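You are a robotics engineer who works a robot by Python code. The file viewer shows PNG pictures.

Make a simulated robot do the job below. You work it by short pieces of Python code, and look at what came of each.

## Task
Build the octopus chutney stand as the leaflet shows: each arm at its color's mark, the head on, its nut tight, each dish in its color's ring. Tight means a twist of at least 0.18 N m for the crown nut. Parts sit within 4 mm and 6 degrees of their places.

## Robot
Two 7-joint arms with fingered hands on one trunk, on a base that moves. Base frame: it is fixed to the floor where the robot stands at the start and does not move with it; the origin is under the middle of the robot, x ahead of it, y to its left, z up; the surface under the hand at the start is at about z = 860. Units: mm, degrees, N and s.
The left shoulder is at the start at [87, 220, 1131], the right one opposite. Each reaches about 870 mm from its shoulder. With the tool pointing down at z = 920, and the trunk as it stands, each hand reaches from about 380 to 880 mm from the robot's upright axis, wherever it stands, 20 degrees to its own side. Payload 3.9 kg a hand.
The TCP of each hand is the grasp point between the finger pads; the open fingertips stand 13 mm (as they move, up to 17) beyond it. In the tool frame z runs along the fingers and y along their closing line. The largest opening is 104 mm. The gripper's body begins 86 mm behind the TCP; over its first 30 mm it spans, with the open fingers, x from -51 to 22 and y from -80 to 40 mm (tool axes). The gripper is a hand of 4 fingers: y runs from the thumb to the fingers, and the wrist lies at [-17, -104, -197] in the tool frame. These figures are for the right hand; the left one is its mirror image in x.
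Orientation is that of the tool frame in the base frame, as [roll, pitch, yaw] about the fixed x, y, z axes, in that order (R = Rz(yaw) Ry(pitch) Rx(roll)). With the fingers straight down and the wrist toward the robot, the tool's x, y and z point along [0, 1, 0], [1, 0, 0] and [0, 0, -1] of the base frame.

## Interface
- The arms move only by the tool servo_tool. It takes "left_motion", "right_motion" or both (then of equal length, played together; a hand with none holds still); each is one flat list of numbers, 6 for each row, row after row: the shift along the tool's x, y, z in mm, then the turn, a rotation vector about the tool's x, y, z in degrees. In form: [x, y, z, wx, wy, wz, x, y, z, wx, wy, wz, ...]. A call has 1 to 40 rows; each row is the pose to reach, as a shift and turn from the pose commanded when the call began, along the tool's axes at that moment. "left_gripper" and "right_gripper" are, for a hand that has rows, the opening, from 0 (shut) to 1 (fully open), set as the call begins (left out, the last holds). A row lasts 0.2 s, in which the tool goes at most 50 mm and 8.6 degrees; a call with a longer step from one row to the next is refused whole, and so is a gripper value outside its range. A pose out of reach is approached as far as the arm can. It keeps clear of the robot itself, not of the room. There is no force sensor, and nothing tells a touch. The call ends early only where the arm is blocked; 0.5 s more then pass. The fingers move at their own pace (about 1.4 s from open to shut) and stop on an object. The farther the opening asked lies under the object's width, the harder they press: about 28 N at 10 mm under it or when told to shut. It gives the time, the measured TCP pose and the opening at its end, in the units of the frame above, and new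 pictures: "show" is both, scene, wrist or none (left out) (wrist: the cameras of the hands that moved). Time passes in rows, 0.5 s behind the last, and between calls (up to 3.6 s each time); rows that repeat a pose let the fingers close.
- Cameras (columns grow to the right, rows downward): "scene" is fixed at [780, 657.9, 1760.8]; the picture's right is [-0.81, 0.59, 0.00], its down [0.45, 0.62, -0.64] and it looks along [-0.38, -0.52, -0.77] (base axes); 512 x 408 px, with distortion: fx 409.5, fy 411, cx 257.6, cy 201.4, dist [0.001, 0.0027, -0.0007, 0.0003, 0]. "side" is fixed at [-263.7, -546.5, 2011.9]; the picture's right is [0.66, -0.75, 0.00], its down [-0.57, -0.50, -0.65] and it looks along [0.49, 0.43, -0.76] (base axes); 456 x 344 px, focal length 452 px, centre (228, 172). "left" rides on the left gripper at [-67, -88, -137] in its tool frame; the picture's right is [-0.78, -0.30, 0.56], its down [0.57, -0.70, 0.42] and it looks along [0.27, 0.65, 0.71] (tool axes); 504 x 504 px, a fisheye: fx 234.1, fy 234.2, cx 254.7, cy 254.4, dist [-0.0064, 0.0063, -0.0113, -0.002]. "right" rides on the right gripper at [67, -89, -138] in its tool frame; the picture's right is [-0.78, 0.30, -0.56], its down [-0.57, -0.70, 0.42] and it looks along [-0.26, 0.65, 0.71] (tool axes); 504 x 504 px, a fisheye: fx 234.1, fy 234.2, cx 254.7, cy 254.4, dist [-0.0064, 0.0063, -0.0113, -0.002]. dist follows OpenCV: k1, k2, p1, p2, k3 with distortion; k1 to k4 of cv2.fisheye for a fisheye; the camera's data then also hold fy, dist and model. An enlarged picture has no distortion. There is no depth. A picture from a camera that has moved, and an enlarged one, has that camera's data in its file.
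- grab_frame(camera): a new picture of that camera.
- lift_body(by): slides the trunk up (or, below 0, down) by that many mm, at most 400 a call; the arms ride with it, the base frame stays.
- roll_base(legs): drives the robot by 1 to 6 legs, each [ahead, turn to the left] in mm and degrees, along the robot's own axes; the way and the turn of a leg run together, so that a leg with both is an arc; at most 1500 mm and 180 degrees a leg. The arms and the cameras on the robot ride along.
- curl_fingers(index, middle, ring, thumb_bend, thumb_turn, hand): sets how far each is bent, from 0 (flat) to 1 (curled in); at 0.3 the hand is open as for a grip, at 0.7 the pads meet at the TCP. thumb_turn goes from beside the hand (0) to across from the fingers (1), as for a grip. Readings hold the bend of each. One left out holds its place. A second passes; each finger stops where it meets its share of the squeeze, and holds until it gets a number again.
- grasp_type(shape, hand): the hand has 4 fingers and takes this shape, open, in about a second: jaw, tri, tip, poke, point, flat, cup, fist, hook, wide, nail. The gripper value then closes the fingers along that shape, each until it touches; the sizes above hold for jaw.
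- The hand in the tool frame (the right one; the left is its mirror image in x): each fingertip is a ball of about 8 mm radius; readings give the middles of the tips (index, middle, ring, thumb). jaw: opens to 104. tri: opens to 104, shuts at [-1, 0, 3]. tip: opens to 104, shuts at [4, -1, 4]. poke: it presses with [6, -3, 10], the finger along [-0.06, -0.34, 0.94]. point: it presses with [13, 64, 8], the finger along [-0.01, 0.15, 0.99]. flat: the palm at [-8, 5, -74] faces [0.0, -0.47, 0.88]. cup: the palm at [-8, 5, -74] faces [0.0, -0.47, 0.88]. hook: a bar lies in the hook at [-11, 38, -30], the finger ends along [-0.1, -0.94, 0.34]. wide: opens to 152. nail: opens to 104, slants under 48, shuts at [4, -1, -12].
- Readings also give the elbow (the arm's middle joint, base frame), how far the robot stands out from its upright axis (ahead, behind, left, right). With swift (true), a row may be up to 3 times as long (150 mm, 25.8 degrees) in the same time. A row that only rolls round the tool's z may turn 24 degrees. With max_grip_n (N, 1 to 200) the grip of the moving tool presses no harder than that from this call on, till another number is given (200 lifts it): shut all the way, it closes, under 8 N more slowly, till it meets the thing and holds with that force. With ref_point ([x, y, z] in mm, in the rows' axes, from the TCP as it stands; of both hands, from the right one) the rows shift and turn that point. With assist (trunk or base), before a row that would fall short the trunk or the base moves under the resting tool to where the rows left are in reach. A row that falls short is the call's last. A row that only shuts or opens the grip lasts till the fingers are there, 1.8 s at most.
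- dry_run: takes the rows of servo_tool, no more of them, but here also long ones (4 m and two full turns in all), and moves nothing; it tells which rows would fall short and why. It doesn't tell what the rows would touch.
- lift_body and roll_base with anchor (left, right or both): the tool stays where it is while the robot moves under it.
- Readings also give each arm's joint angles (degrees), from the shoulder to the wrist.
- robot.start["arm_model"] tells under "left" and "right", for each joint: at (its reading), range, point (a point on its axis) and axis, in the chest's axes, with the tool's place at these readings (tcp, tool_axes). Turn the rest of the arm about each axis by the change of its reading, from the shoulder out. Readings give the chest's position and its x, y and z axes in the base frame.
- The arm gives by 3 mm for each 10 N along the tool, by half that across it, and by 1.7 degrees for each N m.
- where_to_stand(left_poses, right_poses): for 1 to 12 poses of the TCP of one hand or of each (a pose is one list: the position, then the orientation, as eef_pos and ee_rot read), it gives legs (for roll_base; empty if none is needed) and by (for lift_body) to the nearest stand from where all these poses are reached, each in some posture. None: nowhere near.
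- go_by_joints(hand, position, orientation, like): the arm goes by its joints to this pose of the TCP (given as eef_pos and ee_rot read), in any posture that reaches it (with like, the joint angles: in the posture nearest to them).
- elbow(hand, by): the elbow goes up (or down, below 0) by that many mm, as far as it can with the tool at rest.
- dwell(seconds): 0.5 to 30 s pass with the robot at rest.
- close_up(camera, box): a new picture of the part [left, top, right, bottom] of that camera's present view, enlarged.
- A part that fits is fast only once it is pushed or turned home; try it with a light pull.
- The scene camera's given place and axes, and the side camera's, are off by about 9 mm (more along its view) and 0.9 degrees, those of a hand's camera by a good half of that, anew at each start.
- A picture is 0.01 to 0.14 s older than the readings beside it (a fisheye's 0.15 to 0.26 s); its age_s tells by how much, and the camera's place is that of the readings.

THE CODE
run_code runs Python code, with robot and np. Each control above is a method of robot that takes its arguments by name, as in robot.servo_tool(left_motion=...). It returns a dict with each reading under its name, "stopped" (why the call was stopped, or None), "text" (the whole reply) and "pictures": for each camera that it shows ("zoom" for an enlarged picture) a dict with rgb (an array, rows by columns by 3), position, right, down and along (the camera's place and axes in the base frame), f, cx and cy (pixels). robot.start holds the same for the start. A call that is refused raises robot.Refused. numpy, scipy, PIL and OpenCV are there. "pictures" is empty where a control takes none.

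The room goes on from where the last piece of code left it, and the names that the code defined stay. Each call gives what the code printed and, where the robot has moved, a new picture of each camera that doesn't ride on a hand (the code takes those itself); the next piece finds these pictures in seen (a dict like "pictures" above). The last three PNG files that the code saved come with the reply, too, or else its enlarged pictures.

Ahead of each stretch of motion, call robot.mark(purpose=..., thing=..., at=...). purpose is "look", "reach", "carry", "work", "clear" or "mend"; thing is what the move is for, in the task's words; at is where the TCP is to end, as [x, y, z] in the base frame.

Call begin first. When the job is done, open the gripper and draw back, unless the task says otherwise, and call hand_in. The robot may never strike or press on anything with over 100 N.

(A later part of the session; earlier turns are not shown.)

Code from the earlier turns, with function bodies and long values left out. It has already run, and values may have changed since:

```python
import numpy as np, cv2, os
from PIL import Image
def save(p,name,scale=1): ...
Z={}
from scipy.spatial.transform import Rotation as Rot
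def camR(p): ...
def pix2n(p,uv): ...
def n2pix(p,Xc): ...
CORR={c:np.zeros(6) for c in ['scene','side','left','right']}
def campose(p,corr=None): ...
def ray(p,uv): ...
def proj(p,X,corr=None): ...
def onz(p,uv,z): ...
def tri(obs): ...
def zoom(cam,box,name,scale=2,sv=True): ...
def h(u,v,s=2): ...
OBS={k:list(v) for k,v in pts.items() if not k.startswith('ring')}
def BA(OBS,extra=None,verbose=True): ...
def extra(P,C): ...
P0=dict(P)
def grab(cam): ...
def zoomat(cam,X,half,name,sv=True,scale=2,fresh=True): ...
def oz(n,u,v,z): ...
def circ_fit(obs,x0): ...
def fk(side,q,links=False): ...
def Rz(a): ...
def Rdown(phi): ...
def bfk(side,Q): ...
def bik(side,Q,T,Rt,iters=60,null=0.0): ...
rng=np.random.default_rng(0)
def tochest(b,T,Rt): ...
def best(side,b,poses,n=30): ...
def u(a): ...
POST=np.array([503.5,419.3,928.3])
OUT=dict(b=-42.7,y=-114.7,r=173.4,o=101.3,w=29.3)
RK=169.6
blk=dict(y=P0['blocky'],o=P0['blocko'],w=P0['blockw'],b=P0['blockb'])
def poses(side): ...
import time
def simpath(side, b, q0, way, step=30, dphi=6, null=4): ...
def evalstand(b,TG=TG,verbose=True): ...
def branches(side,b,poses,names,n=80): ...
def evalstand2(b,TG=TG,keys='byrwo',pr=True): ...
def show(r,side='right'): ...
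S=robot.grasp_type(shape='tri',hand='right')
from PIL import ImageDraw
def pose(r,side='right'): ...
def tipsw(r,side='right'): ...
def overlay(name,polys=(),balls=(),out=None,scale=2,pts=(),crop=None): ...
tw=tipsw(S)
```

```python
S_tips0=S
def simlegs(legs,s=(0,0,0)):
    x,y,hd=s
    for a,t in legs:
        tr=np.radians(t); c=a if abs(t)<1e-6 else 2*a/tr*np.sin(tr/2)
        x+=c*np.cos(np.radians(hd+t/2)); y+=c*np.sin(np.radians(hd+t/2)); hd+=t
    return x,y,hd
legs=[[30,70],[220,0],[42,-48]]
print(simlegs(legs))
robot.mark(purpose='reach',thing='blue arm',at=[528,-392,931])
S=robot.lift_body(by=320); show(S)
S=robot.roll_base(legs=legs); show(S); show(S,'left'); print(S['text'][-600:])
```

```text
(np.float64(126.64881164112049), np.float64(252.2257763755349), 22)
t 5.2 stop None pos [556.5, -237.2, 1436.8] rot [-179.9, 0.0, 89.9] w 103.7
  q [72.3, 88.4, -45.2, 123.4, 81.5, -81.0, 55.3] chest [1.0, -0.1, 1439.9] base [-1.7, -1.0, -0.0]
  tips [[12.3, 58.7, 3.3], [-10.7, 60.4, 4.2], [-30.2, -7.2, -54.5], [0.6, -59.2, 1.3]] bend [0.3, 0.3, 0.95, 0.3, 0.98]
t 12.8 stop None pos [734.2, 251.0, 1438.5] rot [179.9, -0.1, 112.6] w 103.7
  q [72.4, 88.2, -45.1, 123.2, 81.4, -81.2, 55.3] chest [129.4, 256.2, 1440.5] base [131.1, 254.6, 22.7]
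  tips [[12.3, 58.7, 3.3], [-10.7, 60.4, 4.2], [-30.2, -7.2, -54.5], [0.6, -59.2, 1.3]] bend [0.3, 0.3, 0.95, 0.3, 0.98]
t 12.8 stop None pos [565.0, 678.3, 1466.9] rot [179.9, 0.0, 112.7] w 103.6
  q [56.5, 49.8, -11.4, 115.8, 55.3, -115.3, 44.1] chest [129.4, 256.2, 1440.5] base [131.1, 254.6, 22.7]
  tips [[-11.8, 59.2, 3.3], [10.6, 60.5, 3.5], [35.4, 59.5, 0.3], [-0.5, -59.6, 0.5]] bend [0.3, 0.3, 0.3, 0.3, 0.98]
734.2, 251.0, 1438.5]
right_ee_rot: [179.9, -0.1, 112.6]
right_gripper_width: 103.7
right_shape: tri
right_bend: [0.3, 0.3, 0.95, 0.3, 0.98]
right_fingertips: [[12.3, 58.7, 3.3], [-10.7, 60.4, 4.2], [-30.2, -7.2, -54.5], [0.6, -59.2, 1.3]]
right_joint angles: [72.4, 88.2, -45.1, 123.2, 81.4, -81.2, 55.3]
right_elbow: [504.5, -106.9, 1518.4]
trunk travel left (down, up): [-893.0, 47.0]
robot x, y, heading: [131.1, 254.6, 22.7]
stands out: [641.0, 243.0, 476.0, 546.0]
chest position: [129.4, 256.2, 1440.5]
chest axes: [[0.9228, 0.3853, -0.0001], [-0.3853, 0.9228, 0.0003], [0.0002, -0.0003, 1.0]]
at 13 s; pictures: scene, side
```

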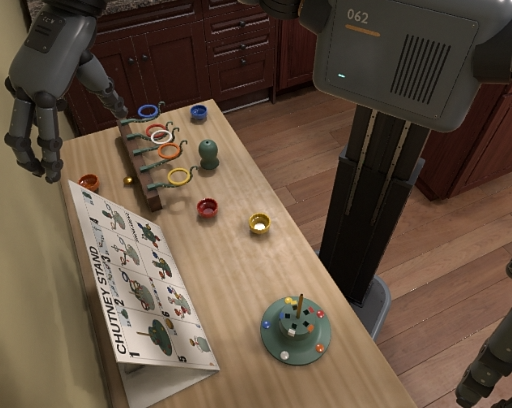

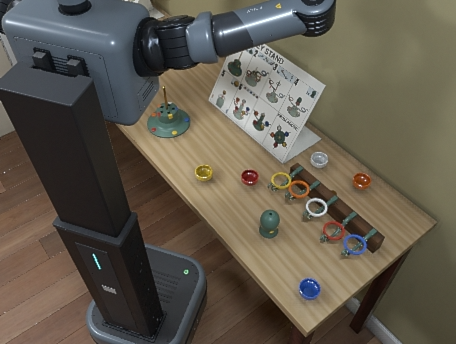

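```python
S_tips1=S
tw=tipsw(S); twl=tipsw(S,'left')
zoomat('scene',tw[[0,3]].mean(0),62,'tips1_scene',sv=False); overlay('tips1_scene',balls=[(c,8) for c in tw])
zoomat('right',POST,26,'hub_right1',sv=False); overlay('hub_right1',pts=[P0[k] for k in ['hy','hb','hw','ho','hr','posttop','doty','dotb','dotw','doto','dotr']])
zoomat('left',POST,26,'hub_left1',sv=False); overlay('hub_left1',pts=[P0[k] for k in ['hy','hb','hw','ho','hr','posttop','doty','dotb','dotw','doto','dotr']])
```

```text
at 13 s; pictures: tips1_scene_ov.png, hub_right1_ov.png, hub_left1_ov.png
```

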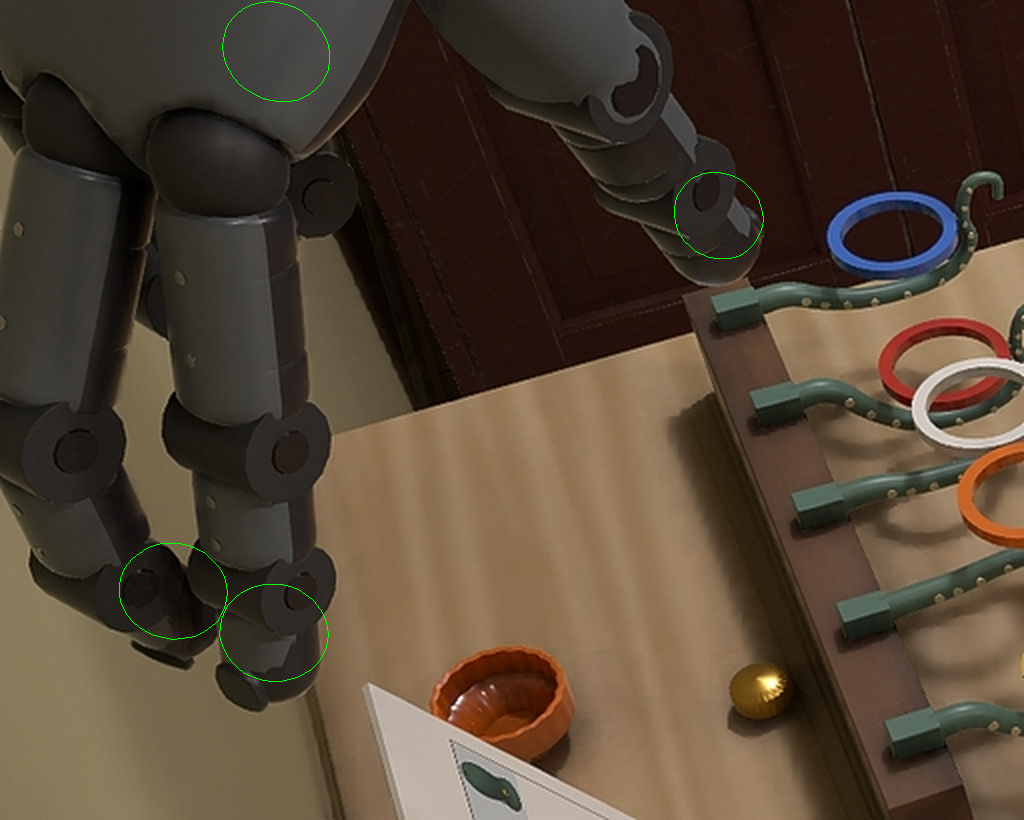

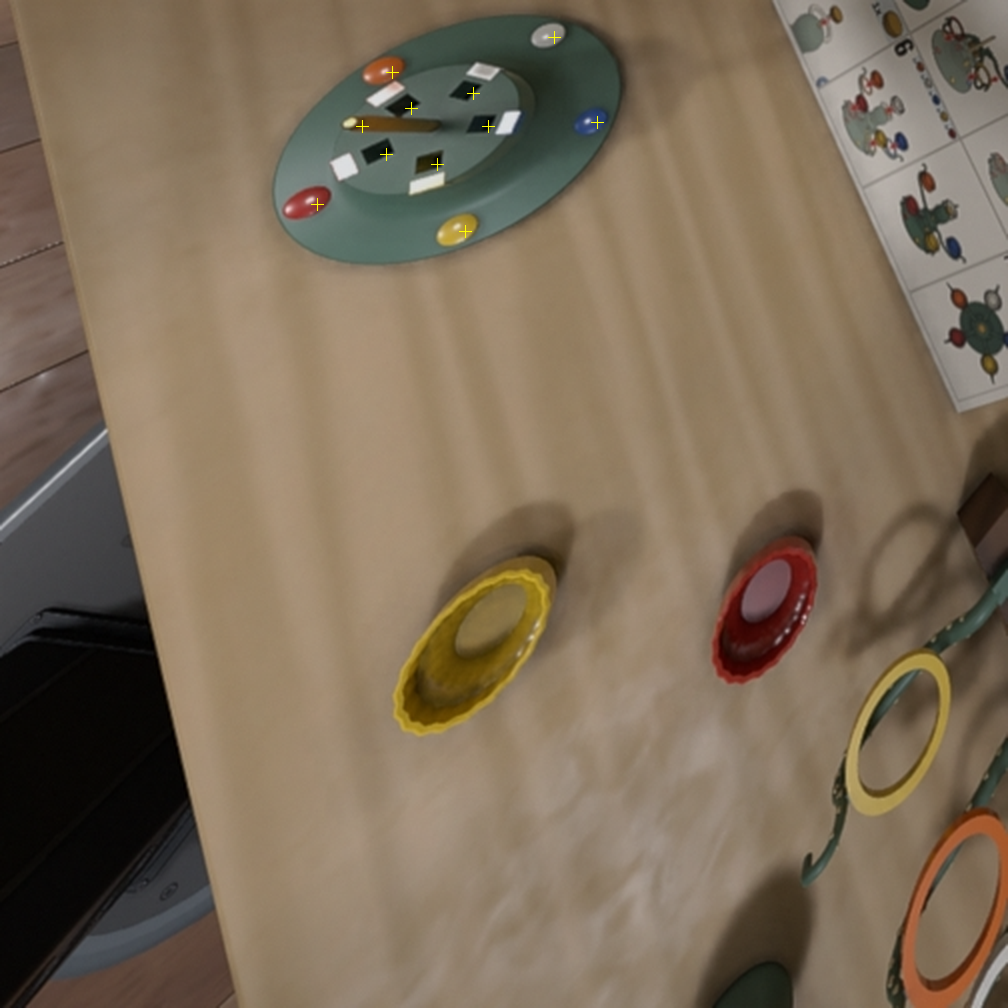

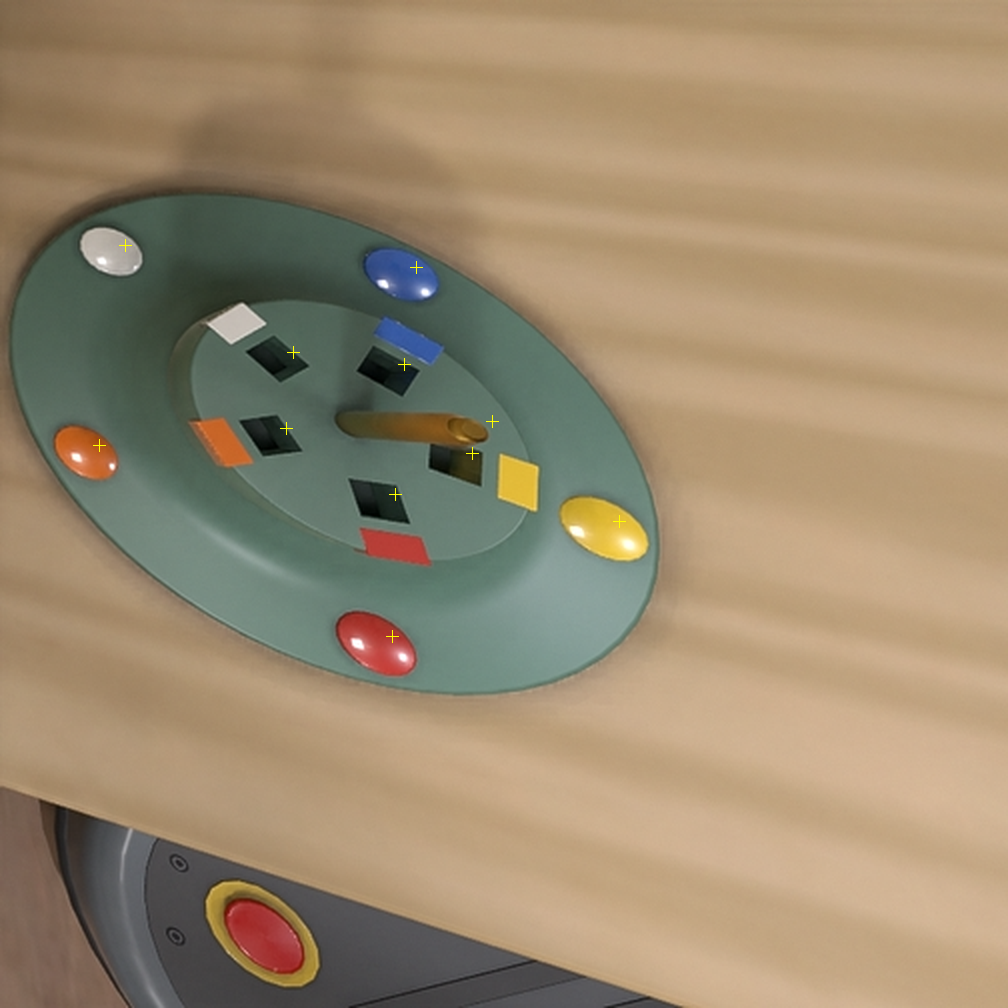

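```python
def add(k,n,u_,v_): OBS.setdefault(k,[]).append((n,u_,v_))
for k,uv in dict(hy=(429,162),hb=(481,124),hw=(466,91),ho=(403,105),hr=(378,152),posttop=(350,123),doty=(457,230),dotb=(591,122),dotw=(548,35),doto=(384,70),dotr=(307,202),Lbr=(958,411)).items(): add(k,'hub_right1',*uv)
for k,uv in dict(hb=(388,370),hw=(277,358),ho=(271,435),hr=(379,501),posttop=(474,431),doty=(604,528),dotb=(401,274),dotw=(111,251),doto=(86,452),dotr=(376,643)).items(): add(k,'hub_left1',*uv)
OBS.pop('Gt3')
tw0=tipsw(S_tips0); tw1=tipsw(S_tips1)
FIX=[('tipi_right',tw0[0],(455,468),6),('tipi_right',tw0[1],(755,697),6),('tips_scene',tw0[0],(195,590),3),('tips_scene',tw0[3],(815,295),3),('tips1_scene',tw1[0],(270,655),3),('tips1_scene',tw1[3],(714,243),3)]
def extra2(P,C):
    r=extra(P,C)
    for n,X,uv,sg in FIX: r+=list((proj(Z[n],X,C[Z[n]['cam']])[0]-h(*uv))/sg)
    return r
C,P=BA(OBS,extra2)
for k in P: print(k,P[k],P[k]-P0[k])
for n,X,uv,sg in FIX: print(n,(proj(Z[n],X,C[Z[n]['cam']])[0]-h(*uv)))
```

```text
cost 39.389436651209415
scene [ 2.48  3.71 -7.77 -0.64 -0.11 -0.12]
side [  0.58   2.09 -13.52   0.06  -0.1   -0.29]
left [  2.44  -0.74 -13.42  -0.41   0.17  -0.51]
right [ 1.73  0.6  -4.51  0.02 -0.05  0.05]
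  big G1 leaf_side [ 1.2  -1.79]
postbase [498.19 419.88 930.01] [-5.28  0.49  1.2 ]
posttop [ 498.53  419.51 1033.07] [-5.23  0.47  1.95]
hy [489.06 399.63 929.49] [-5.25  0.33  1.18]
hb [514.38 404.83 929.48] [-5.03  0.5   1.16]
hw [517.38 430.49 929.4 ] [-5.09  0.7   1.13]
ho [493.91 441.15 929.39] [-5.37  0.59  1.17]
hr [476.28 422.11 929.4 ] [-5.44  0.42  1.17]
doty [470.13 358.47 871.86] [-5.37 -0.11  0.88]
headtop [ 375.52 -147.61  944.79] [-3.71 -3.11  1.63]
blocky [ 583.62 -102.32  931.06] [-2.89 -2.2   1.55]
nut [ 613.87 -219.39  876.45] [-2.44 -2.59  1.18]
Ltr [ 762.97  -43.18 1124.51] [-1.73 -1.4   2.57]
Lbr [615.3  -18.74 865.11] [-3.08 -1.88  1.19]
Ltl [ 833.64  369.74 1124.45] [-2.71  1.46  2.52]
Lbl [685.57 393.88 865.11] [-4.02  1.09  1.11]
G1 [734.53 275.68 983.47] [-3.14  0.42  1.43]
G2 [717.96 176.3  983.9 ] [-2.87 -0.26  1.53]
G3 [701.23  77.61 984.73] [-2.66 -0.94  1.65]
Gn [658.38  33.54 924.42] [-2.87 -1.42  1.41]
rackA [609.42 -77.87 919.17] [-3.02 -2.13  1.72]
rackB [578.08 -72.22 919.53] [-3.08 -2.14  1.57]
blockw [ 557.21 -249.23  931.16] [-2.55 -2.91  1.58]
blockb [ 530.64 -396.81  931.16] [-2.16 -3.66  1.59]
blocko [ 569.84 -176.34  931.22] [-2.74 -2.54  1.57]
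dotb [547.68 374.37 871.79] [-4.9   0.37  0.8 ]
dotw [556.44 452.7  871.62] [-5.05  0.99  0.77]
doto [484.8  485.35 871.73] [-5.75  0.85  0.78]
dotr [431.36 427.04 871.54] [-5.89  0.33  0.8 ]
tipi_right [-1.67  3.82]
tipi_right [-3.5  -3.27]
tips_scene [-0.46 -0.07]
tips_scene [-1.55 -1.94]
tips1_scene [-0.15 -0.53]
tips1_scene [-1.12 -1.7 ]
at 13 s; pictures: none, as the robot has not moved
```

```python
for c in C: CORR[c]=C[c].copy()
P0=dict(P)
POST=np.array([498.25,419.7,929.4])
blk=dict(y=P0['blocky'],o=P0['blocko'],w=P0['blockw'],b=P0['blockb']); blk['r']=(blk['w']+blk['b'])/2
d=blk['y']-blk['b']; RK=np.degrees(np.arctan2(d[1],d[0]))+90; print('RK',RK)
for k in 'ybwor':
    d=P0['dot'+k]-POST; print(k,np.degrees(np.arctan2(d[1],d[0])))
CMD={s:pose(S,s) for s in ['left','right']}
def phi_of(R): return np.degrees(np.arctan2(R[1,1],R[0,1]))
def dense(way,blend=40):
    # way: list of (pos, phi[, tilt matrix]); corner-rounded dense polyline in (x,y,z,phi,tx,ty,tz)
    W=np.array([np.r_[w[0],w[1],(w[2] if len(w)>2 else np.zeros(3))] for w in way],float)
    def L(a,b): return max(np.linalg.norm(b[:3]-a[:3]),np.linalg.norm(b[3:]-a[3:])*5.5,1e-6)
    bl=blend if hasattr(blend,'__len__') else [blend]*len(W)
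    pts=[W[0]]
    for i in range(1,len(W)-1):
        l0,l1=L(W[i-1],W[i]),L(W[i],W[i+1]); r0=min(bl[i],l0*(.5 if i>1 else .95)); r1=min(bl[i],l1*(.5 if i<len(W)-2 else .95))
        a=W[i]+(W[i-1]-W[i])*r0/l0; b=W[i]+(W[i+1]-W[i])*r1/l1
        for s in np.linspace(0,1,12): pts.append((1-s)**2*a+2*s*(1-s)*W[i]+s*s*b)
    pts.append(W[-1]); pts=np.array(pts)
    s=np.r_[0,np.cumsum([L(a,b) for a,b in zip(pts[:-1],pts[1:])])]
    return pts,s
def timed(way,v=44,acc=14,blend=40,v0=None,v1=None):
    pts,s=dense(way,blend); T=s[-1]
    g=np.linspace(0,T,2000); v0=acc*.35 if v0 is None else v0; v1=acc*.3 if v1 is None else v1
    vv=np.minimum(v,np.minimum(np.sqrt(v0**2+2*acc*g),np.sqrt(v1**2+2*acc*(T-g))))
    t=np.r_[0,np.cumsum(np.diff(g)/((vv[1:]+vv[:-1])/2))]; n=max(1,int(np.ceil(t[-1])))
    ss=np.interp(np.linspace(0,t[-1],n+1)[1:],t,g)
    X=np.stack([np.interp(ss,s,pts[:,j]) for j in range(7)],1)
    return [(x[:3],Rdown(x[3])@Rot.from_rotvec(np.radians(x[4:])).as_matrix()) for x in X]
def torows(ps,cmd):
    t0,R0=cmd; rows=[]
    for t,R in ps: rows+=list(R0.T@(t-t0))+list(np.degrees(Rot.from_matrix(R0.T@R).as_rotvec()))
    return [float(x) for x in rows]
def cur(side='right',near=None):
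    t,R=CMD[side]; f=phi_of(R)
    if near is not None: f+=360*round((near-f)/360)
    return (t.copy(),f,np.degrees(Rot.from_matrix(Rdown(f).T@R).as_rotvec()))
def dry(ps,side='right'):
    if len(ps)>40: ps=[ps[i] for i in np.linspace(0,len(ps)-1,40).round().astype(int)]
    r=robot.dry_run(**{side+'_motion':torows(ps,CMD[side])}); print(len(ps),r['text']); return r
g=blk['b']+6*u(RK); phiR=RK+90-360
t=POST+33.5*u(-42.6)+[0,0,13]
way=[cur(),([600,-150,1150],-45),(g+[0,0,90],phiR),(g,phiR)]
r=dry(timed(way)); print(r.keys())
r=dry(timed(way+[(g+[0,0,110],phiR),(t+[0,0,110],47.4),(t,47.4)]))
```

```text
RK 169.8015623275013
y -114.66454681048613
b -42.522210318105444
w 29.556164208542665
o 101.57487450371991
r 173.74152985803738
23 every row is in reach
right fingertips at the last pose, as now bent (base frame): [[526.0, -456.0, 929.0], [503.0, -453.0, 928.0], [496.0, -384.0, 986.0], [535.0, -337.0, 931.0]]
dict_keys(['stopped', 'text', 'every row is in reach', 'right fingertips at the last pose, as now bent (base frame)', 'pictures'])
40 every row is in reach
right fingertips at the last pose, as now bent (base frame): [[554.0, 448.0, 939.0], [571.0, 433.0, 938.0], [540.0, 371.0, 996.0], [482.0, 353.0, 941.0]]
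at 13 s; pictures: scene, side
```

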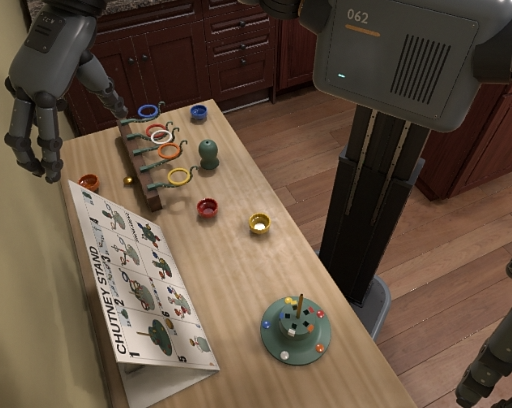

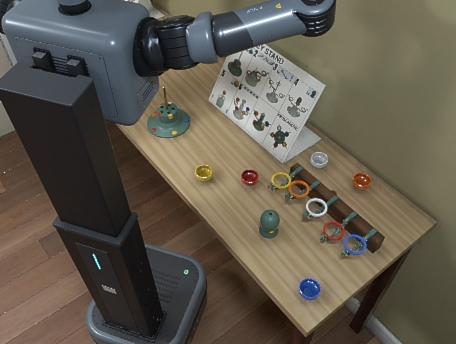

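```python
LOG=[]
def run(ps,side='right',grip=None,force=None,hold=0,pr=True,**kw):
    global S
    ps=list(ps)+[ps[-1]]*hold
    for i in range(0,len(ps),40):
        ch=ps[i:i+40]; a={side+'_motion':torows(ch,CMD[side])}
        if grip is not None and i==0: a[side+'_gripper']=float(grip)
        if force is not None and i==0: a['max_grip_n']=float(force)
        S=robot.servo_tool(**a,**kw); CMD[side]=(ch[-1][0].copy(),ch[-1][1].copy())
        t,R=pose(S,side); e=t-CMD[side][0]; er=np.degrees(Rot.from_matrix(R@CMD[side][1].T).as_rotvec())
        LOG.append((S['time_s'],side,CMD[side],t,R))
        if S['stopped'] or np.linalg.norm(e)>6:
            print('!!!',S['text'][:900]); show(S,side); return False
    if pr: show(S,side); print('  err',e,er)
    return True
def box_polys(c,hd,L,W,z0,z1):
    a=u(hd)*L/2; b=u(hd+90)*W/2; c=np.array([c[0],c[1],0.])
    q=[c+a+b,c+a-b,c-a-b,c-a+b,c+a+b]
    return [[p+[0,0,z1] for p in q],[p+[0,0,z0] for p in q]]
robot.mark(purpose='reach',thing='blue arm',at=[float(x) for x in g])
way=[cur(),([600,-150,1150],-45),(g+[0,0,100],phiR),(g+[0,0,35],phiR)]
run(timed(way,blend=[0,150,55,0]),grip=0.25)
zoomat('right',blk['b'],42,'gb1_right',sv=False); overlay('gb1_right',polys=box_polys(blk['b'],RK,21,12.5,919.2,931.2),balls=[(c,8) for c in tipsw(S)[[0,1,3]]])
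zoomat('scene',blk['b']+[0,0,20],17,'gb1_scene',sv=False); overlay('gb1_scene',polys=box_polys(blk['b'],RK,21,12.5,919.2,931.2),balls=[(c,8) for c in tipsw(S)[[0,1,3]]])
zoomat('side',blk['b']+[0,0,20],22,'gb1_side',sv=False); overlay('gb1_side',polys=box_polys(blk['b'],RK,21,12.5,919.2,931.2),balls=[(c,8) for c in tipsw(S)[[0,1,3]]])
```

```text
t 19.0 stop None pos [522.8, -395.9, 968.8] rot [179.7, 0.2, -10.0] w 26.0
  q [-13.9, 19.4, 50.9, 78.6, -12.8, -73.0, 73.5] chest [129.2, 256.4, 1440.4] base [131.0, 254.6, 22.7]
  tips [[8.5, 21.5, 4.3], [-11.3, 21.3, 4.0], [-30.2, -7.2, -54.5], [0.1, -22.1, 2.8]] bend [0.6, 0.6, 0.95, 0.6, 1.0]
  err [-1.93 -0.15  2.64] [-0.26  0.25  0.2 ]
at 19 s; pictures: scene, side, gb1_right_ov.png, gb1_scene_ov.png, gb1_side_ov.png
```

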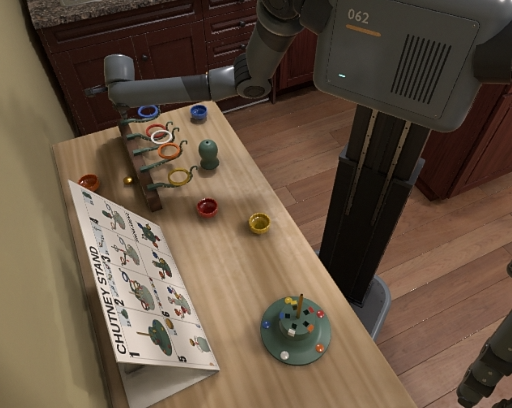

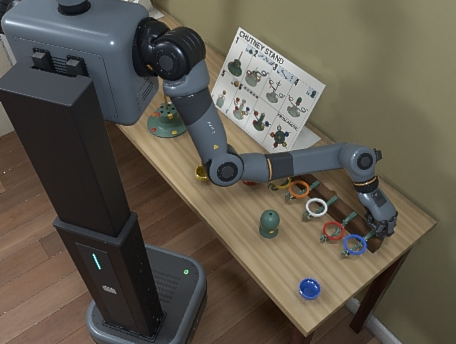

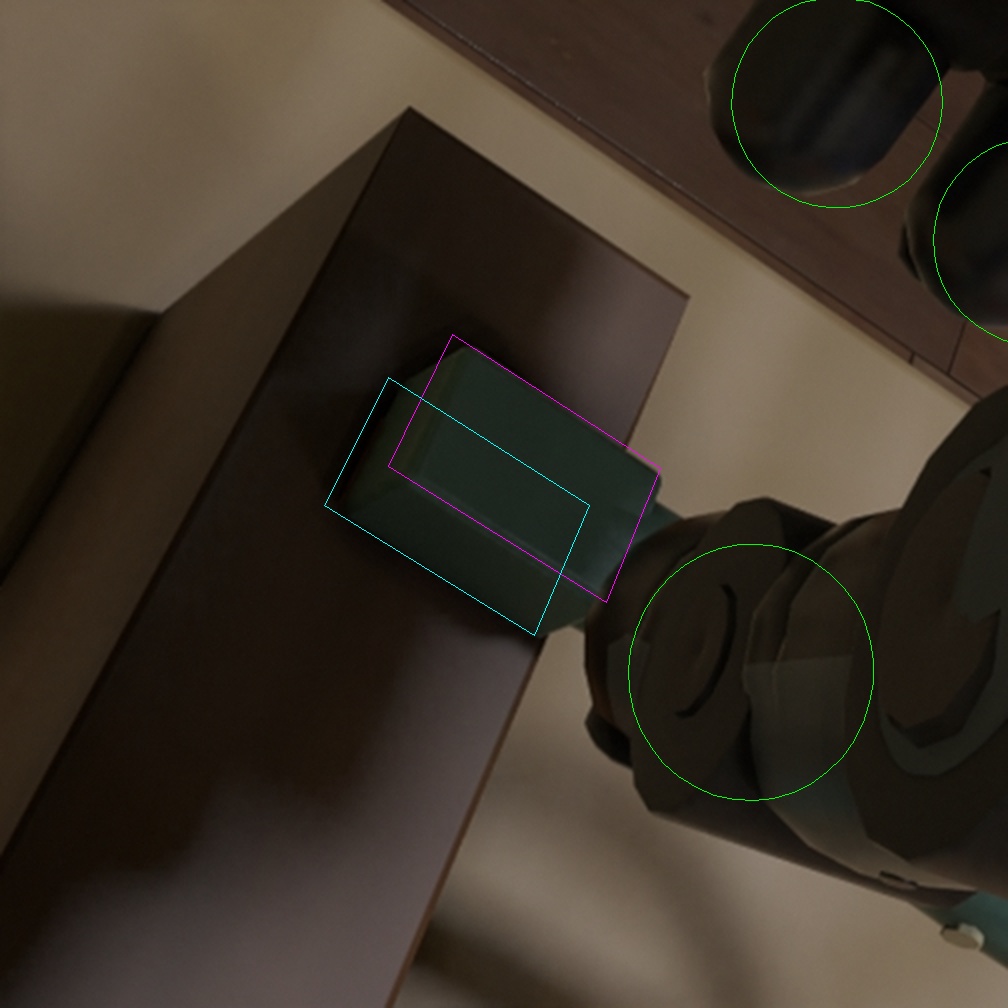

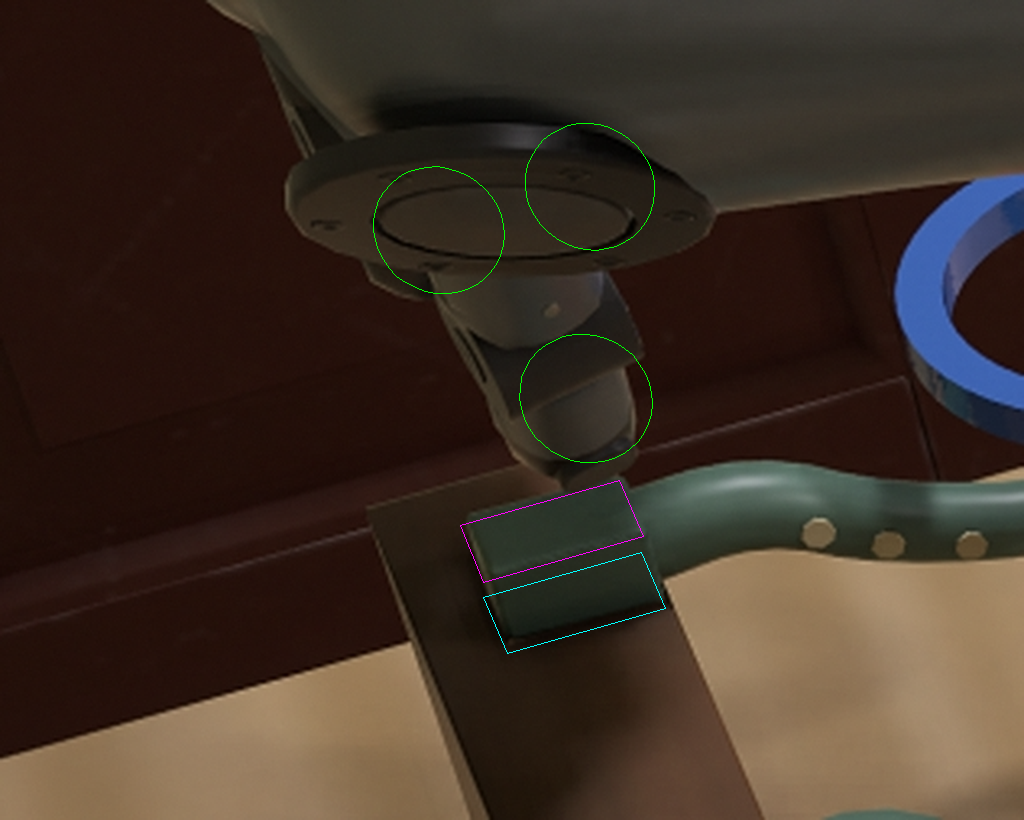

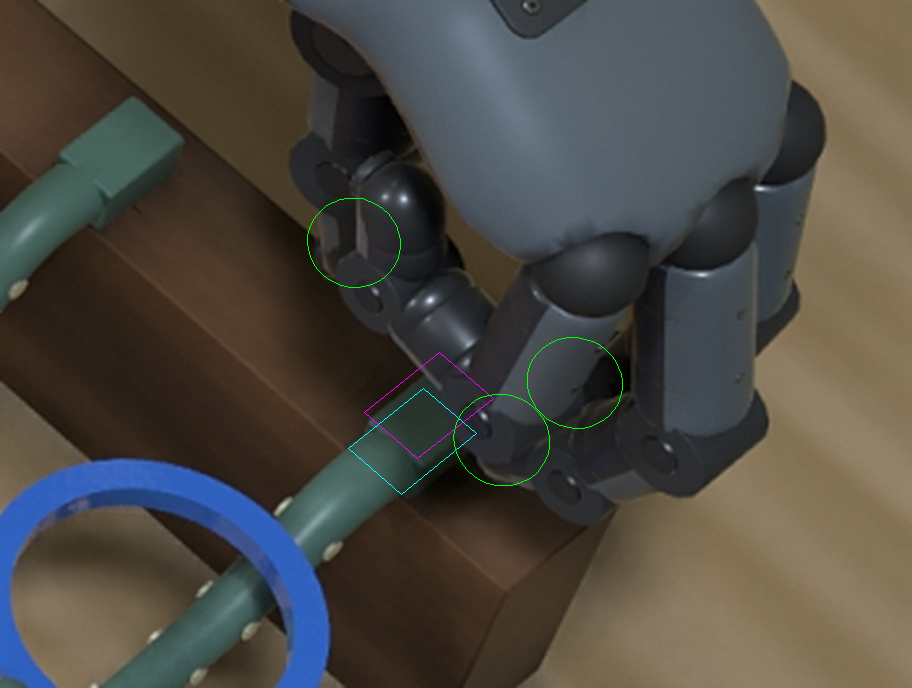

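```python
def camtool(p,r,side='right'):
    t,R=pose(r,side); return R.T@(p['position']-t), np.degrees(Rot.from_matrix(R.T@camR(p)).as_rotvec())
print(camtool(Z['right0'],robot.start)); print(camtool(Z['hub_right1'],S_tips1)); print(camtool(Z['gb1_right'],S))
r=robot.grab_frame(camera='right'); print(r['text'])
for row in ([0,0,0,0,0,0],[1000,0,0,0,0,0],[0,1000,0,0,0,0],[0,0,-1000,0,0,0]):
    r=robot.dry_run(right_motion=row); print(r['text'])
print(tipsw(S)); print(np.array(S['right_fingertips'])@CMD['right'][1].T+CMD['right'][0])
```

```text
(array([  67.55,  -89.06, -138.24]), array([-36.02,  47.18, 139.76]))
(array([  67.2 ,  -87.25, -137.04]), array([-36.01,  46.83, 139.88]))
(array([  69.  ,  -88.4 , -137.01]), array([-35.77,  47.08, 139.9 ]))
taken
every row is in reach
right fingertips at the last pose, as now bent (base frame): [[530.0, -418.0, 963.0], [510.0, -415.0, 963.0], [496.0, -384.0, 1021.0], [528.0, -374.0, 964.0]]
right hand would fall short: row 1 (row 1: the arm is stretched; short by 829.0 mm and 0.0 degrees; no clear posture reaches the last pose from here; with assist the robot looks for a place from which the rows are in reach)
right fingertips at the last pose, as now bent (base frame): [[1514.0, -595.0, 962.0], [1494.0, -592.0, 962.0], [1480.0, -561.0, 1020.0], [1512.0, -551.0, 963.0]]
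right hand would fall short: row 1 (row 1: the arm is stretched; short by 828.0 mm and 0.0 degrees; no clear posture reaches the last pose from here; with assist the robot looks for a place from which the rows are in reach)
right fingertips at the last pose, as now bent (base frame): [[352.0, -1402.0, 965.0], [333.0, -1399.0, 965.0], [319.0, -1368.0, 1023.0], [351.0, -1358.0, 966.0]]
right hand would fall short: row 1 (row 1: joint 4 at its end (1 is at the shoulder); short by 242.0 mm and 0.0 degrees; no clear posture reaches the last pose from here; with assist the robot looks for a place from which the rows are in reach)
right fingertips at the last pose, as now bent (base frame): [[531.0, -416.0, 1963.0], [511.0, -413.0, 1963.0], [497.0, -382.0, 2021.0], [529.0, -372.0, 1964.0]]
[[ 527.42 -418.57  964.58]
 [ 507.96 -414.93  964.95]
 [ 494.55 -383.32 1023.37]
 [ 526.72 -374.17  965.88]]
[[ 529.29 -418.42  961.86]
 [ 509.84 -414.71  962.16]
 [ 496.29 -383.32 1020.66]
 [ 528.75 -374.02  963.36]]
at 19 s; pictures: scene, side
```

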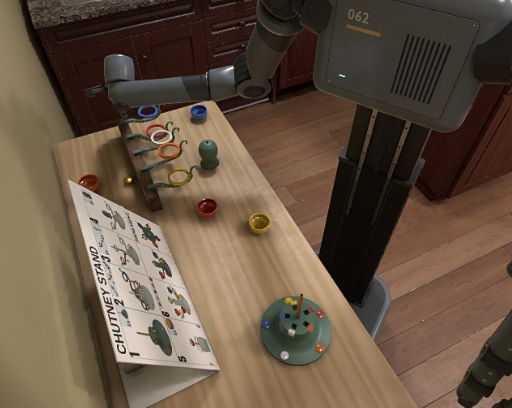

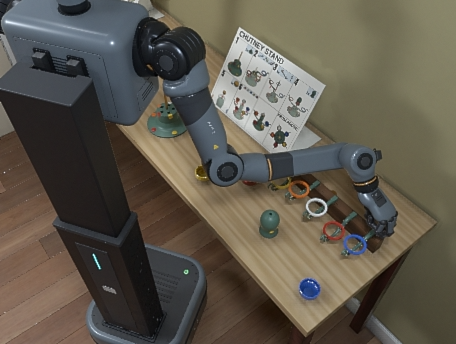

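```python
def getcmd(side='right',n=10,L=300):
    tips=np.array(S[side+'_fingertips']); A=[];B=[]
    dirs=np.array([[1,1,1],[1,-1,-1],[-1,1,-1],[-1,-1,1]])/np.sqrt(3)
    for i in range(n):
        d=dirs[i%4]*L*(1 if (i//4)%2==0 else -1)+rng.uniform(-20,20,3)
        r=robot.dry_run(**{side+'_motion':[float(x) for x in d]+[0,0,0]})
        B+=list(r[side+' fingertips at the last pose, as now bent (base frame)']); A+=list(tips+d)
    A=np.array(A);B=np.array(B); a,b=A.mean(0),B.mean(0)
    U,s,Vt=np.linalg.svd((B-b).T@(A-a)); R=U@np.diag([1,1,np.linalg.det(U@Vt)])@Vt
    return b-R@a,R,np.std(A@R.T+b-R@a-B)
t0=time.time(); t,R,e=getcmd(n=8); print(time.time()-t0,t,Rot.from_matrix(R).as_euler('xyz',degrees=True),e)
print(CMD['right'][0],Rot.from_matrix(CMD['right'][1]).as_euler('xyz',degrees=True))
CMD['right']=(t,R)
p=Z['gb1_right']; print(R.T@(p['position']-t),np.degrees(Rot.from_matrix(R.T@camR(p)).as_rotvec()))
p=grab('right'); print(p['position'],Z['gb1_right']['position'],p['along'],Z['gb1_right']['along'])
t,R,e=getcmd('left',n=8); CMD['left']=(t,R); print(t,S['left_eef_pos'])
p=grab('left'); print(R.T@(p['position']-t),np.degrees(Rot.from_matrix(R.T@camR(p)).as_rotvec()),p['position'],Z['hub_left1']['position'])
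```

```text
4.0607593059539795 [ 524.64 -395.89  966.89] [179.86   0.03 -10.18] 0.3755431419508335
[ 524.73 -395.75  966.16] [180.    0.  -10.2]
[  67.3   -88.67 -138.46] [-35.92  47.24 139.61]
[ 606.7 -320.2 1105.1] [ 606.7 -320.2 1105.1] [-0.37 -0.6  -0.71] [-0.37 -0.6  -0.71]
[ 563.74  679.11 1467.14] [564.9, 678.5, 1466.8]
[ -67.18  -88.82 -137.74] [ -36.05  -46.97 -139.9 ] [ 507.7  582.9 1604.9] [ 507.8  582.6 1604.9]
at 19 s; pictures: scene, side
```

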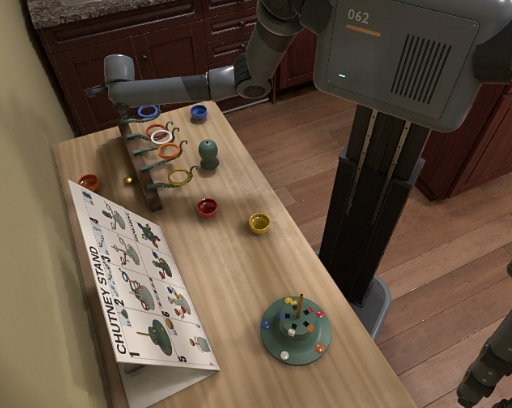

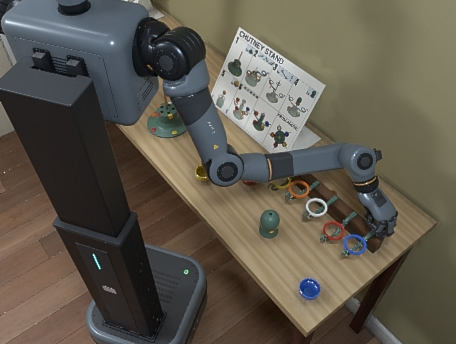

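```python
MOUNT={'right':(np.array([67.3,-88.8,-138.3]),Rot.from_rotvec(np.radians([-35.96,47.16,139.72])).as_matrix()),
       'left':(np.array([-67.3,-88.8,-138.0]),Rot.from_rotvec(np.radians([-36.0,-47.1,-139.8])).as_matrix())}
def toolpose(p):
    m,Rm=MOUNT[p['cam']]; R=camR(p)@Rm.T; return p['position']-R@m,R
def tips_of(p,r):
    t,R=toolpose(p); return np.array(r[p['cam']+'_fingertips'])@R.T+t
def bright(name,g=0.6):
    p=dict(Z[name]); a=p['rgb']/255.; a=a/np.percentile(a,99.5); p['rgb']=(np.clip(a,0,1)**g*255).astype(np.uint8); Z[name+'B']=p; return name+'B'
S_g1=S
tw0=tips_of(Z['tipi_right'],S_tips0); tw1=tips_of(Z['hub_right1'],S_tips1); tw2=tips_of(Z['gb1_right'],S_g1)
zoomat('right',tw2[[0,1,3]].mean(0),36,'tips2_right',sv=False); overlay(bright('tips2_right'),balls=[(c,8) for c in tw2[[0,1,3]]])
overlay(bright('gb1_right'),polys=box_polys(blk['b'],RK,21,12.5,919.2,931.2),balls=[(c,8) for c in tw2[[0,1,3]]])
overlay('gb1_side',balls=[(c,8) for c in tw2[[0,1,3]]])
```

```text
at 19 s; pictures: tips2_rightB_ov.png, gb1_rightB_ov.png, gb1_side_ov.png
```

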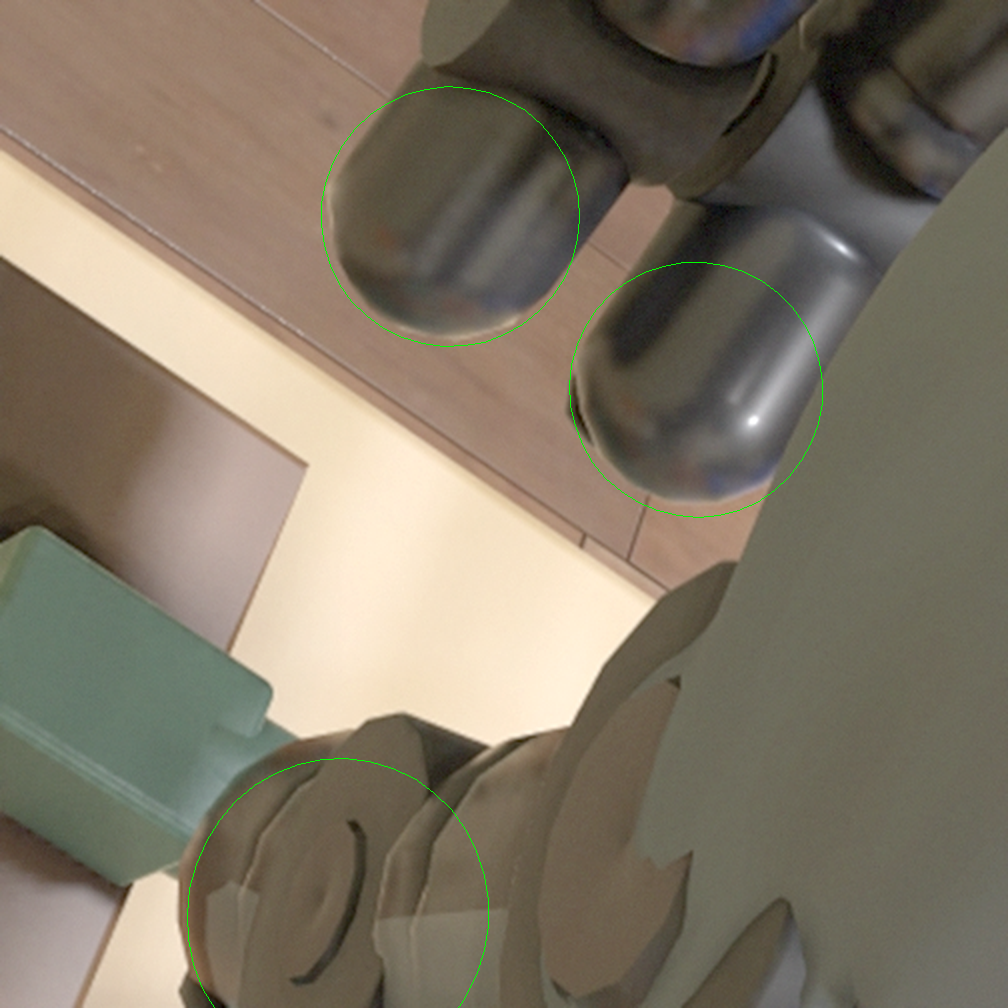

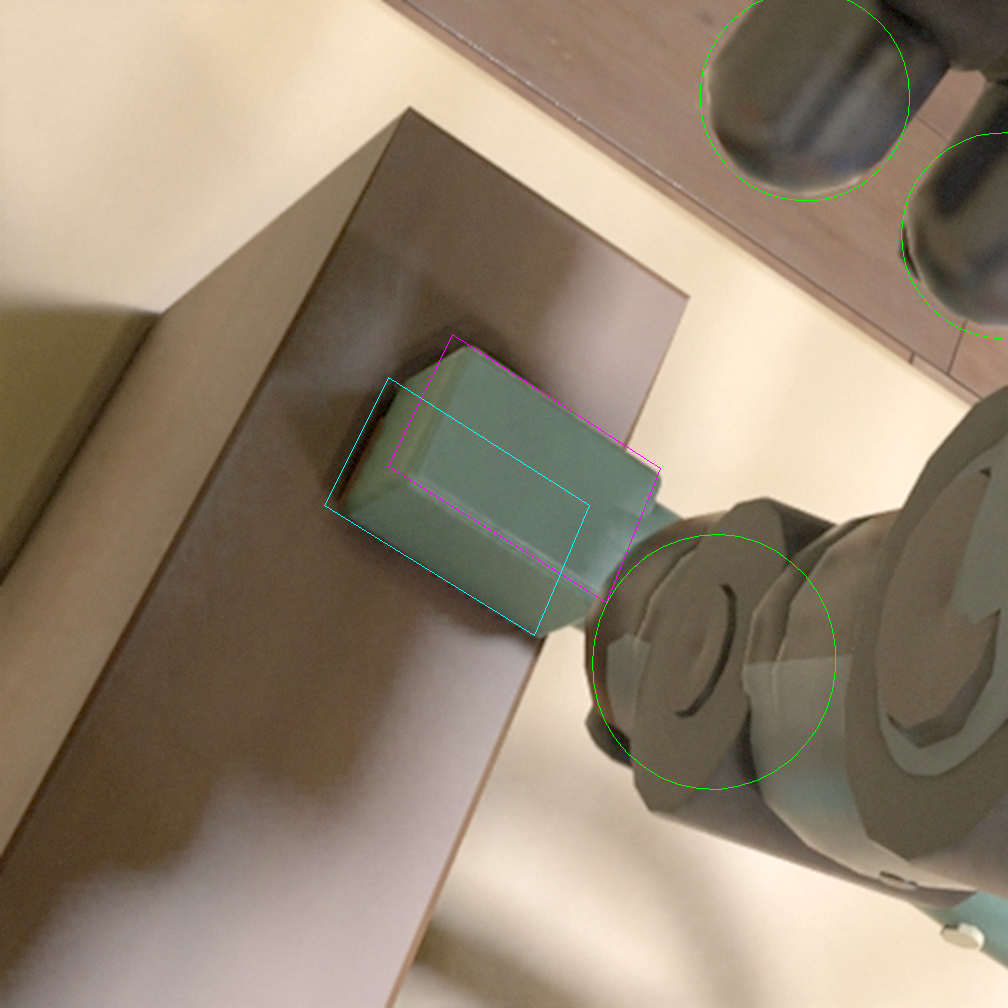

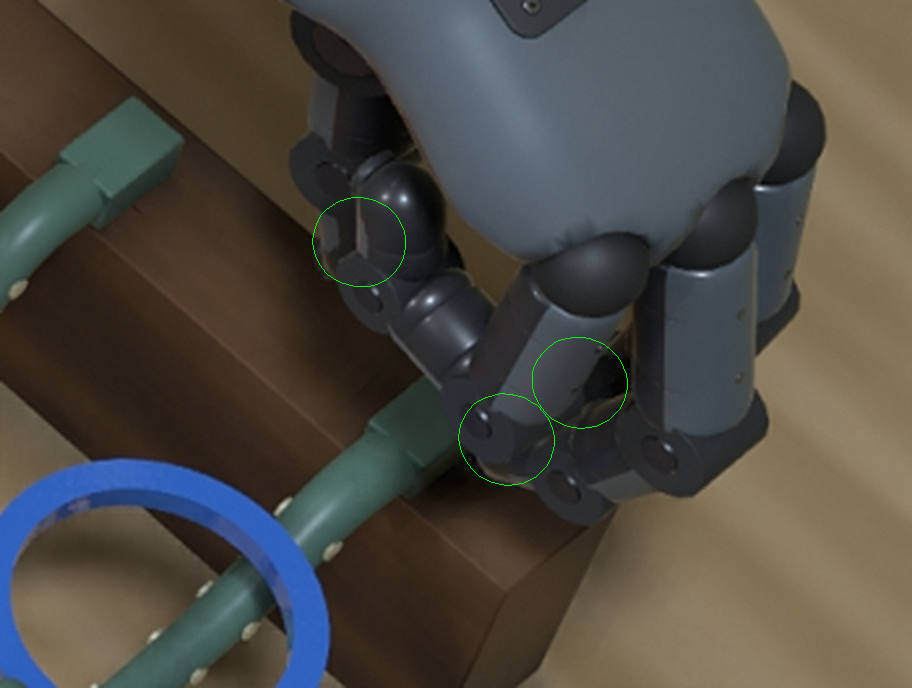

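```python
OBS['rackC']=[('gb1_right',410,107),('a2_scene',130,369),('rack2_right',722,273),('gb1_scene',366,509)]
OBS['rackD']=[('gb1_right',689,296),('a2_scene',274,329),('rack2_right',699,343),('gb1_side',503,590)]
add('blockb','gb1_right',533,473); add('blockb','a2_scene',245,377)
OBS['rackA']=[('a1_right',396,53),('rack_side',381,87)]
OBS['rackB']=[('a1_right',193,178),('rack_side',337,114),('a1_scene',456,768)]
FIX=[('tipi_right',tw0[0],(455,468),6),('tipi_right',tw0[1],(755,697),6),('tips_scene',tw0[0],(195,590),3),('tips_scene',tw0[3],(815,295),3),('tips1_scene',tw1[0],(270,655),3),('tips1_scene',tw1[3],(714,243),3),
('tips2_right',tw2[0],(451,218),2),('tips2_right',tw2[1],(694,383),2),('gb1_scene',tw2[3],(575,415),3)]
def extra2(P,C):
    r=extra(P,C)
    z=np.array([P[k][2] for k in ['rackA','rackB','rackC','rackD']]); r+=list((z-z.mean())/0.3)
    for n,X,uv,sg in FIX: r+=list((proj(Z[n],X,C[Z[n]['cam']])[0]-h(*uv))/sg)
    return r
C,P=BA(OBS,extra2)
for k in P:
    if k.startswith(('rack','block','post','h')): print(k,P[k],P[k]-P0.get(k,P[k]))
for n,X,uv,sg in FIX: print(n,(proj(Z[n],X,C[Z[n]['cam']])[0]-h(*uv)))
```

```text
cost 58.099547216479806
scene [ 2.82  4.09 -9.07 -0.64 -0.1  -0.2 ]
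side [  2.91   2.4  -12.64   0.11  -0.21  -0.34]
left [  1.37  -0.4  -13.54  -0.44   0.12  -0.54]
right [ 1.95  0.74 -4.83  0.12 -0.13  0.11]
  big G1 leaf_side [ 1.25 -1.89]
  big blockb a2_scene [-0.9   1.49]
postbase [497.94 421.13 930.58] [-0.25  1.26  0.57]
posttop [ 498.29  420.73 1033.65] [-0.24  1.21  0.58]
hy [488.82 400.87 930.05] [-0.24  1.24  0.56]
hb [514.14 406.11 930.05] [-0.24  1.28  0.56]
hw [517.11 431.78 929.97] [-0.27  1.29  0.57]
ho [493.63 442.41 929.95] [-0.29  1.26  0.56]
hr [476.01 423.35 929.97] [-0.27  1.24  0.57]
headtop [ 375.66 -147.04  945.2 ] [0.13 0.57 0.41]
blocky [ 583.89 -101.33  931.13] [0.27 0.99 0.07]
rackA [609.86 -76.74 919.55] [0.45 1.13 0.38]
rackB [578.75 -70.95 919.65] [0.67 1.27 0.12]
blockw [ 557.45 -248.51  931.17] [0.24 0.72 0.01]
blockb [ 530.41 -396.61  931.28] [-0.23  0.21  0.12]
blocko [ 570.07 -175.57  931.23] [0.23 0.77 0.02]
rackC [ 545.42 -429.25  919.65] [0. 0. 0.]
rackD [ 514.34 -423.75  919.38] [0. 0. 0.]
tipi_right [-0.95  6.76]
tipi_right [-2.59 -0.38]
tips_scene [ 0.53 -2.57]
tips_scene [-0.44 -3.41]
tips1_scene [-0.64  2.31]
tips1_scene [-2.05  1.12]
tips2_right [0.37 0.76]
tips2_right [1.53 4.39]
gb1_scene [-0.42 -3.59]
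at 19 s; pictures: none, as the robot has not moved
```

```python
for c in C: CORR[c]=C[c].copy()
P0=dict(P); POST=np.array([497.95,420.9,930.0]); RK=169.65; phiR=RK+90-360; ZR=919.55
blk=dict(y=P0['blocky'],o=P0['blocko'],w=P0['blockw'],b=P0['blockb']); blk['r']=(blk['w']+blk['b'])/2
TILT=np.array([-2.5,0,0])
def camstate(side='right',pr=True):
    p=grab(side); t,R=toolpose(p)
    e=t-CMD[side][0]; er=np.degrees(Rot.from_matrix(R@CMD[side][1].T).as_rotvec())
    if pr: print('  cam-tool',t,'minus cmd',e,er)
    return t,R
g=np.r_[(blk['b']+5.5*u(RK))[:2]+[0,0.3],ZR+12.3]
robot.mark(purpose='reach',thing='blue arm',at=[float(x) for x in g])
run(timed([cur(near=phiR),(g+[0,0,15],phiR,TILT),(g,phiR,TILT)],v=16,acc=6,blend=8))
camstate()
zoomat('right',g,42,'gb2_right',sv=False); overlay(bright('gb2_right'),polys=box_polys(blk['b'],RK,21,12.5,ZR,931.3),balls=[(c,7.5) for c in tips_of(Z['gb2_right'],S)[[0,1,3]]])
zoomat('scene',g,17,'gb2_scene',sv=False); save(Z[bright('gb2_scene')],'gb2_scene.png',2)
```

```text
t 20.4 stop None pos [524.3, -393.7, 934.0] rot [177.7, 0.0, -10.5] w 26.0
  q [-12.5, 18.9, 48.8, 72.0, -17.2, -67.4, 78.8] chest [129.2, 257.4, 1441.7] base [131.0, 254.6, 22.6]
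  tips [[8.5, 21.5, 4.3], [-11.3, 21.3, 4.0], [-30.2, -7.2, -54.5], [0.1, -22.1, 2.8]] bend [0.6, 0.6, 0.95, 0.6, 1.0]
  err [-0.7   1.62  2.15] [ 0.2  -0.04 -0.15]
  cam-tool [ 525.37 -394.25  933.23] minus cmd [0.38 1.07 1.38] [ 0.21  0.01 -0.26]
at 20 s; pictures: scene, side, gb2_rightB_ov.png, gb2_scene.png
```

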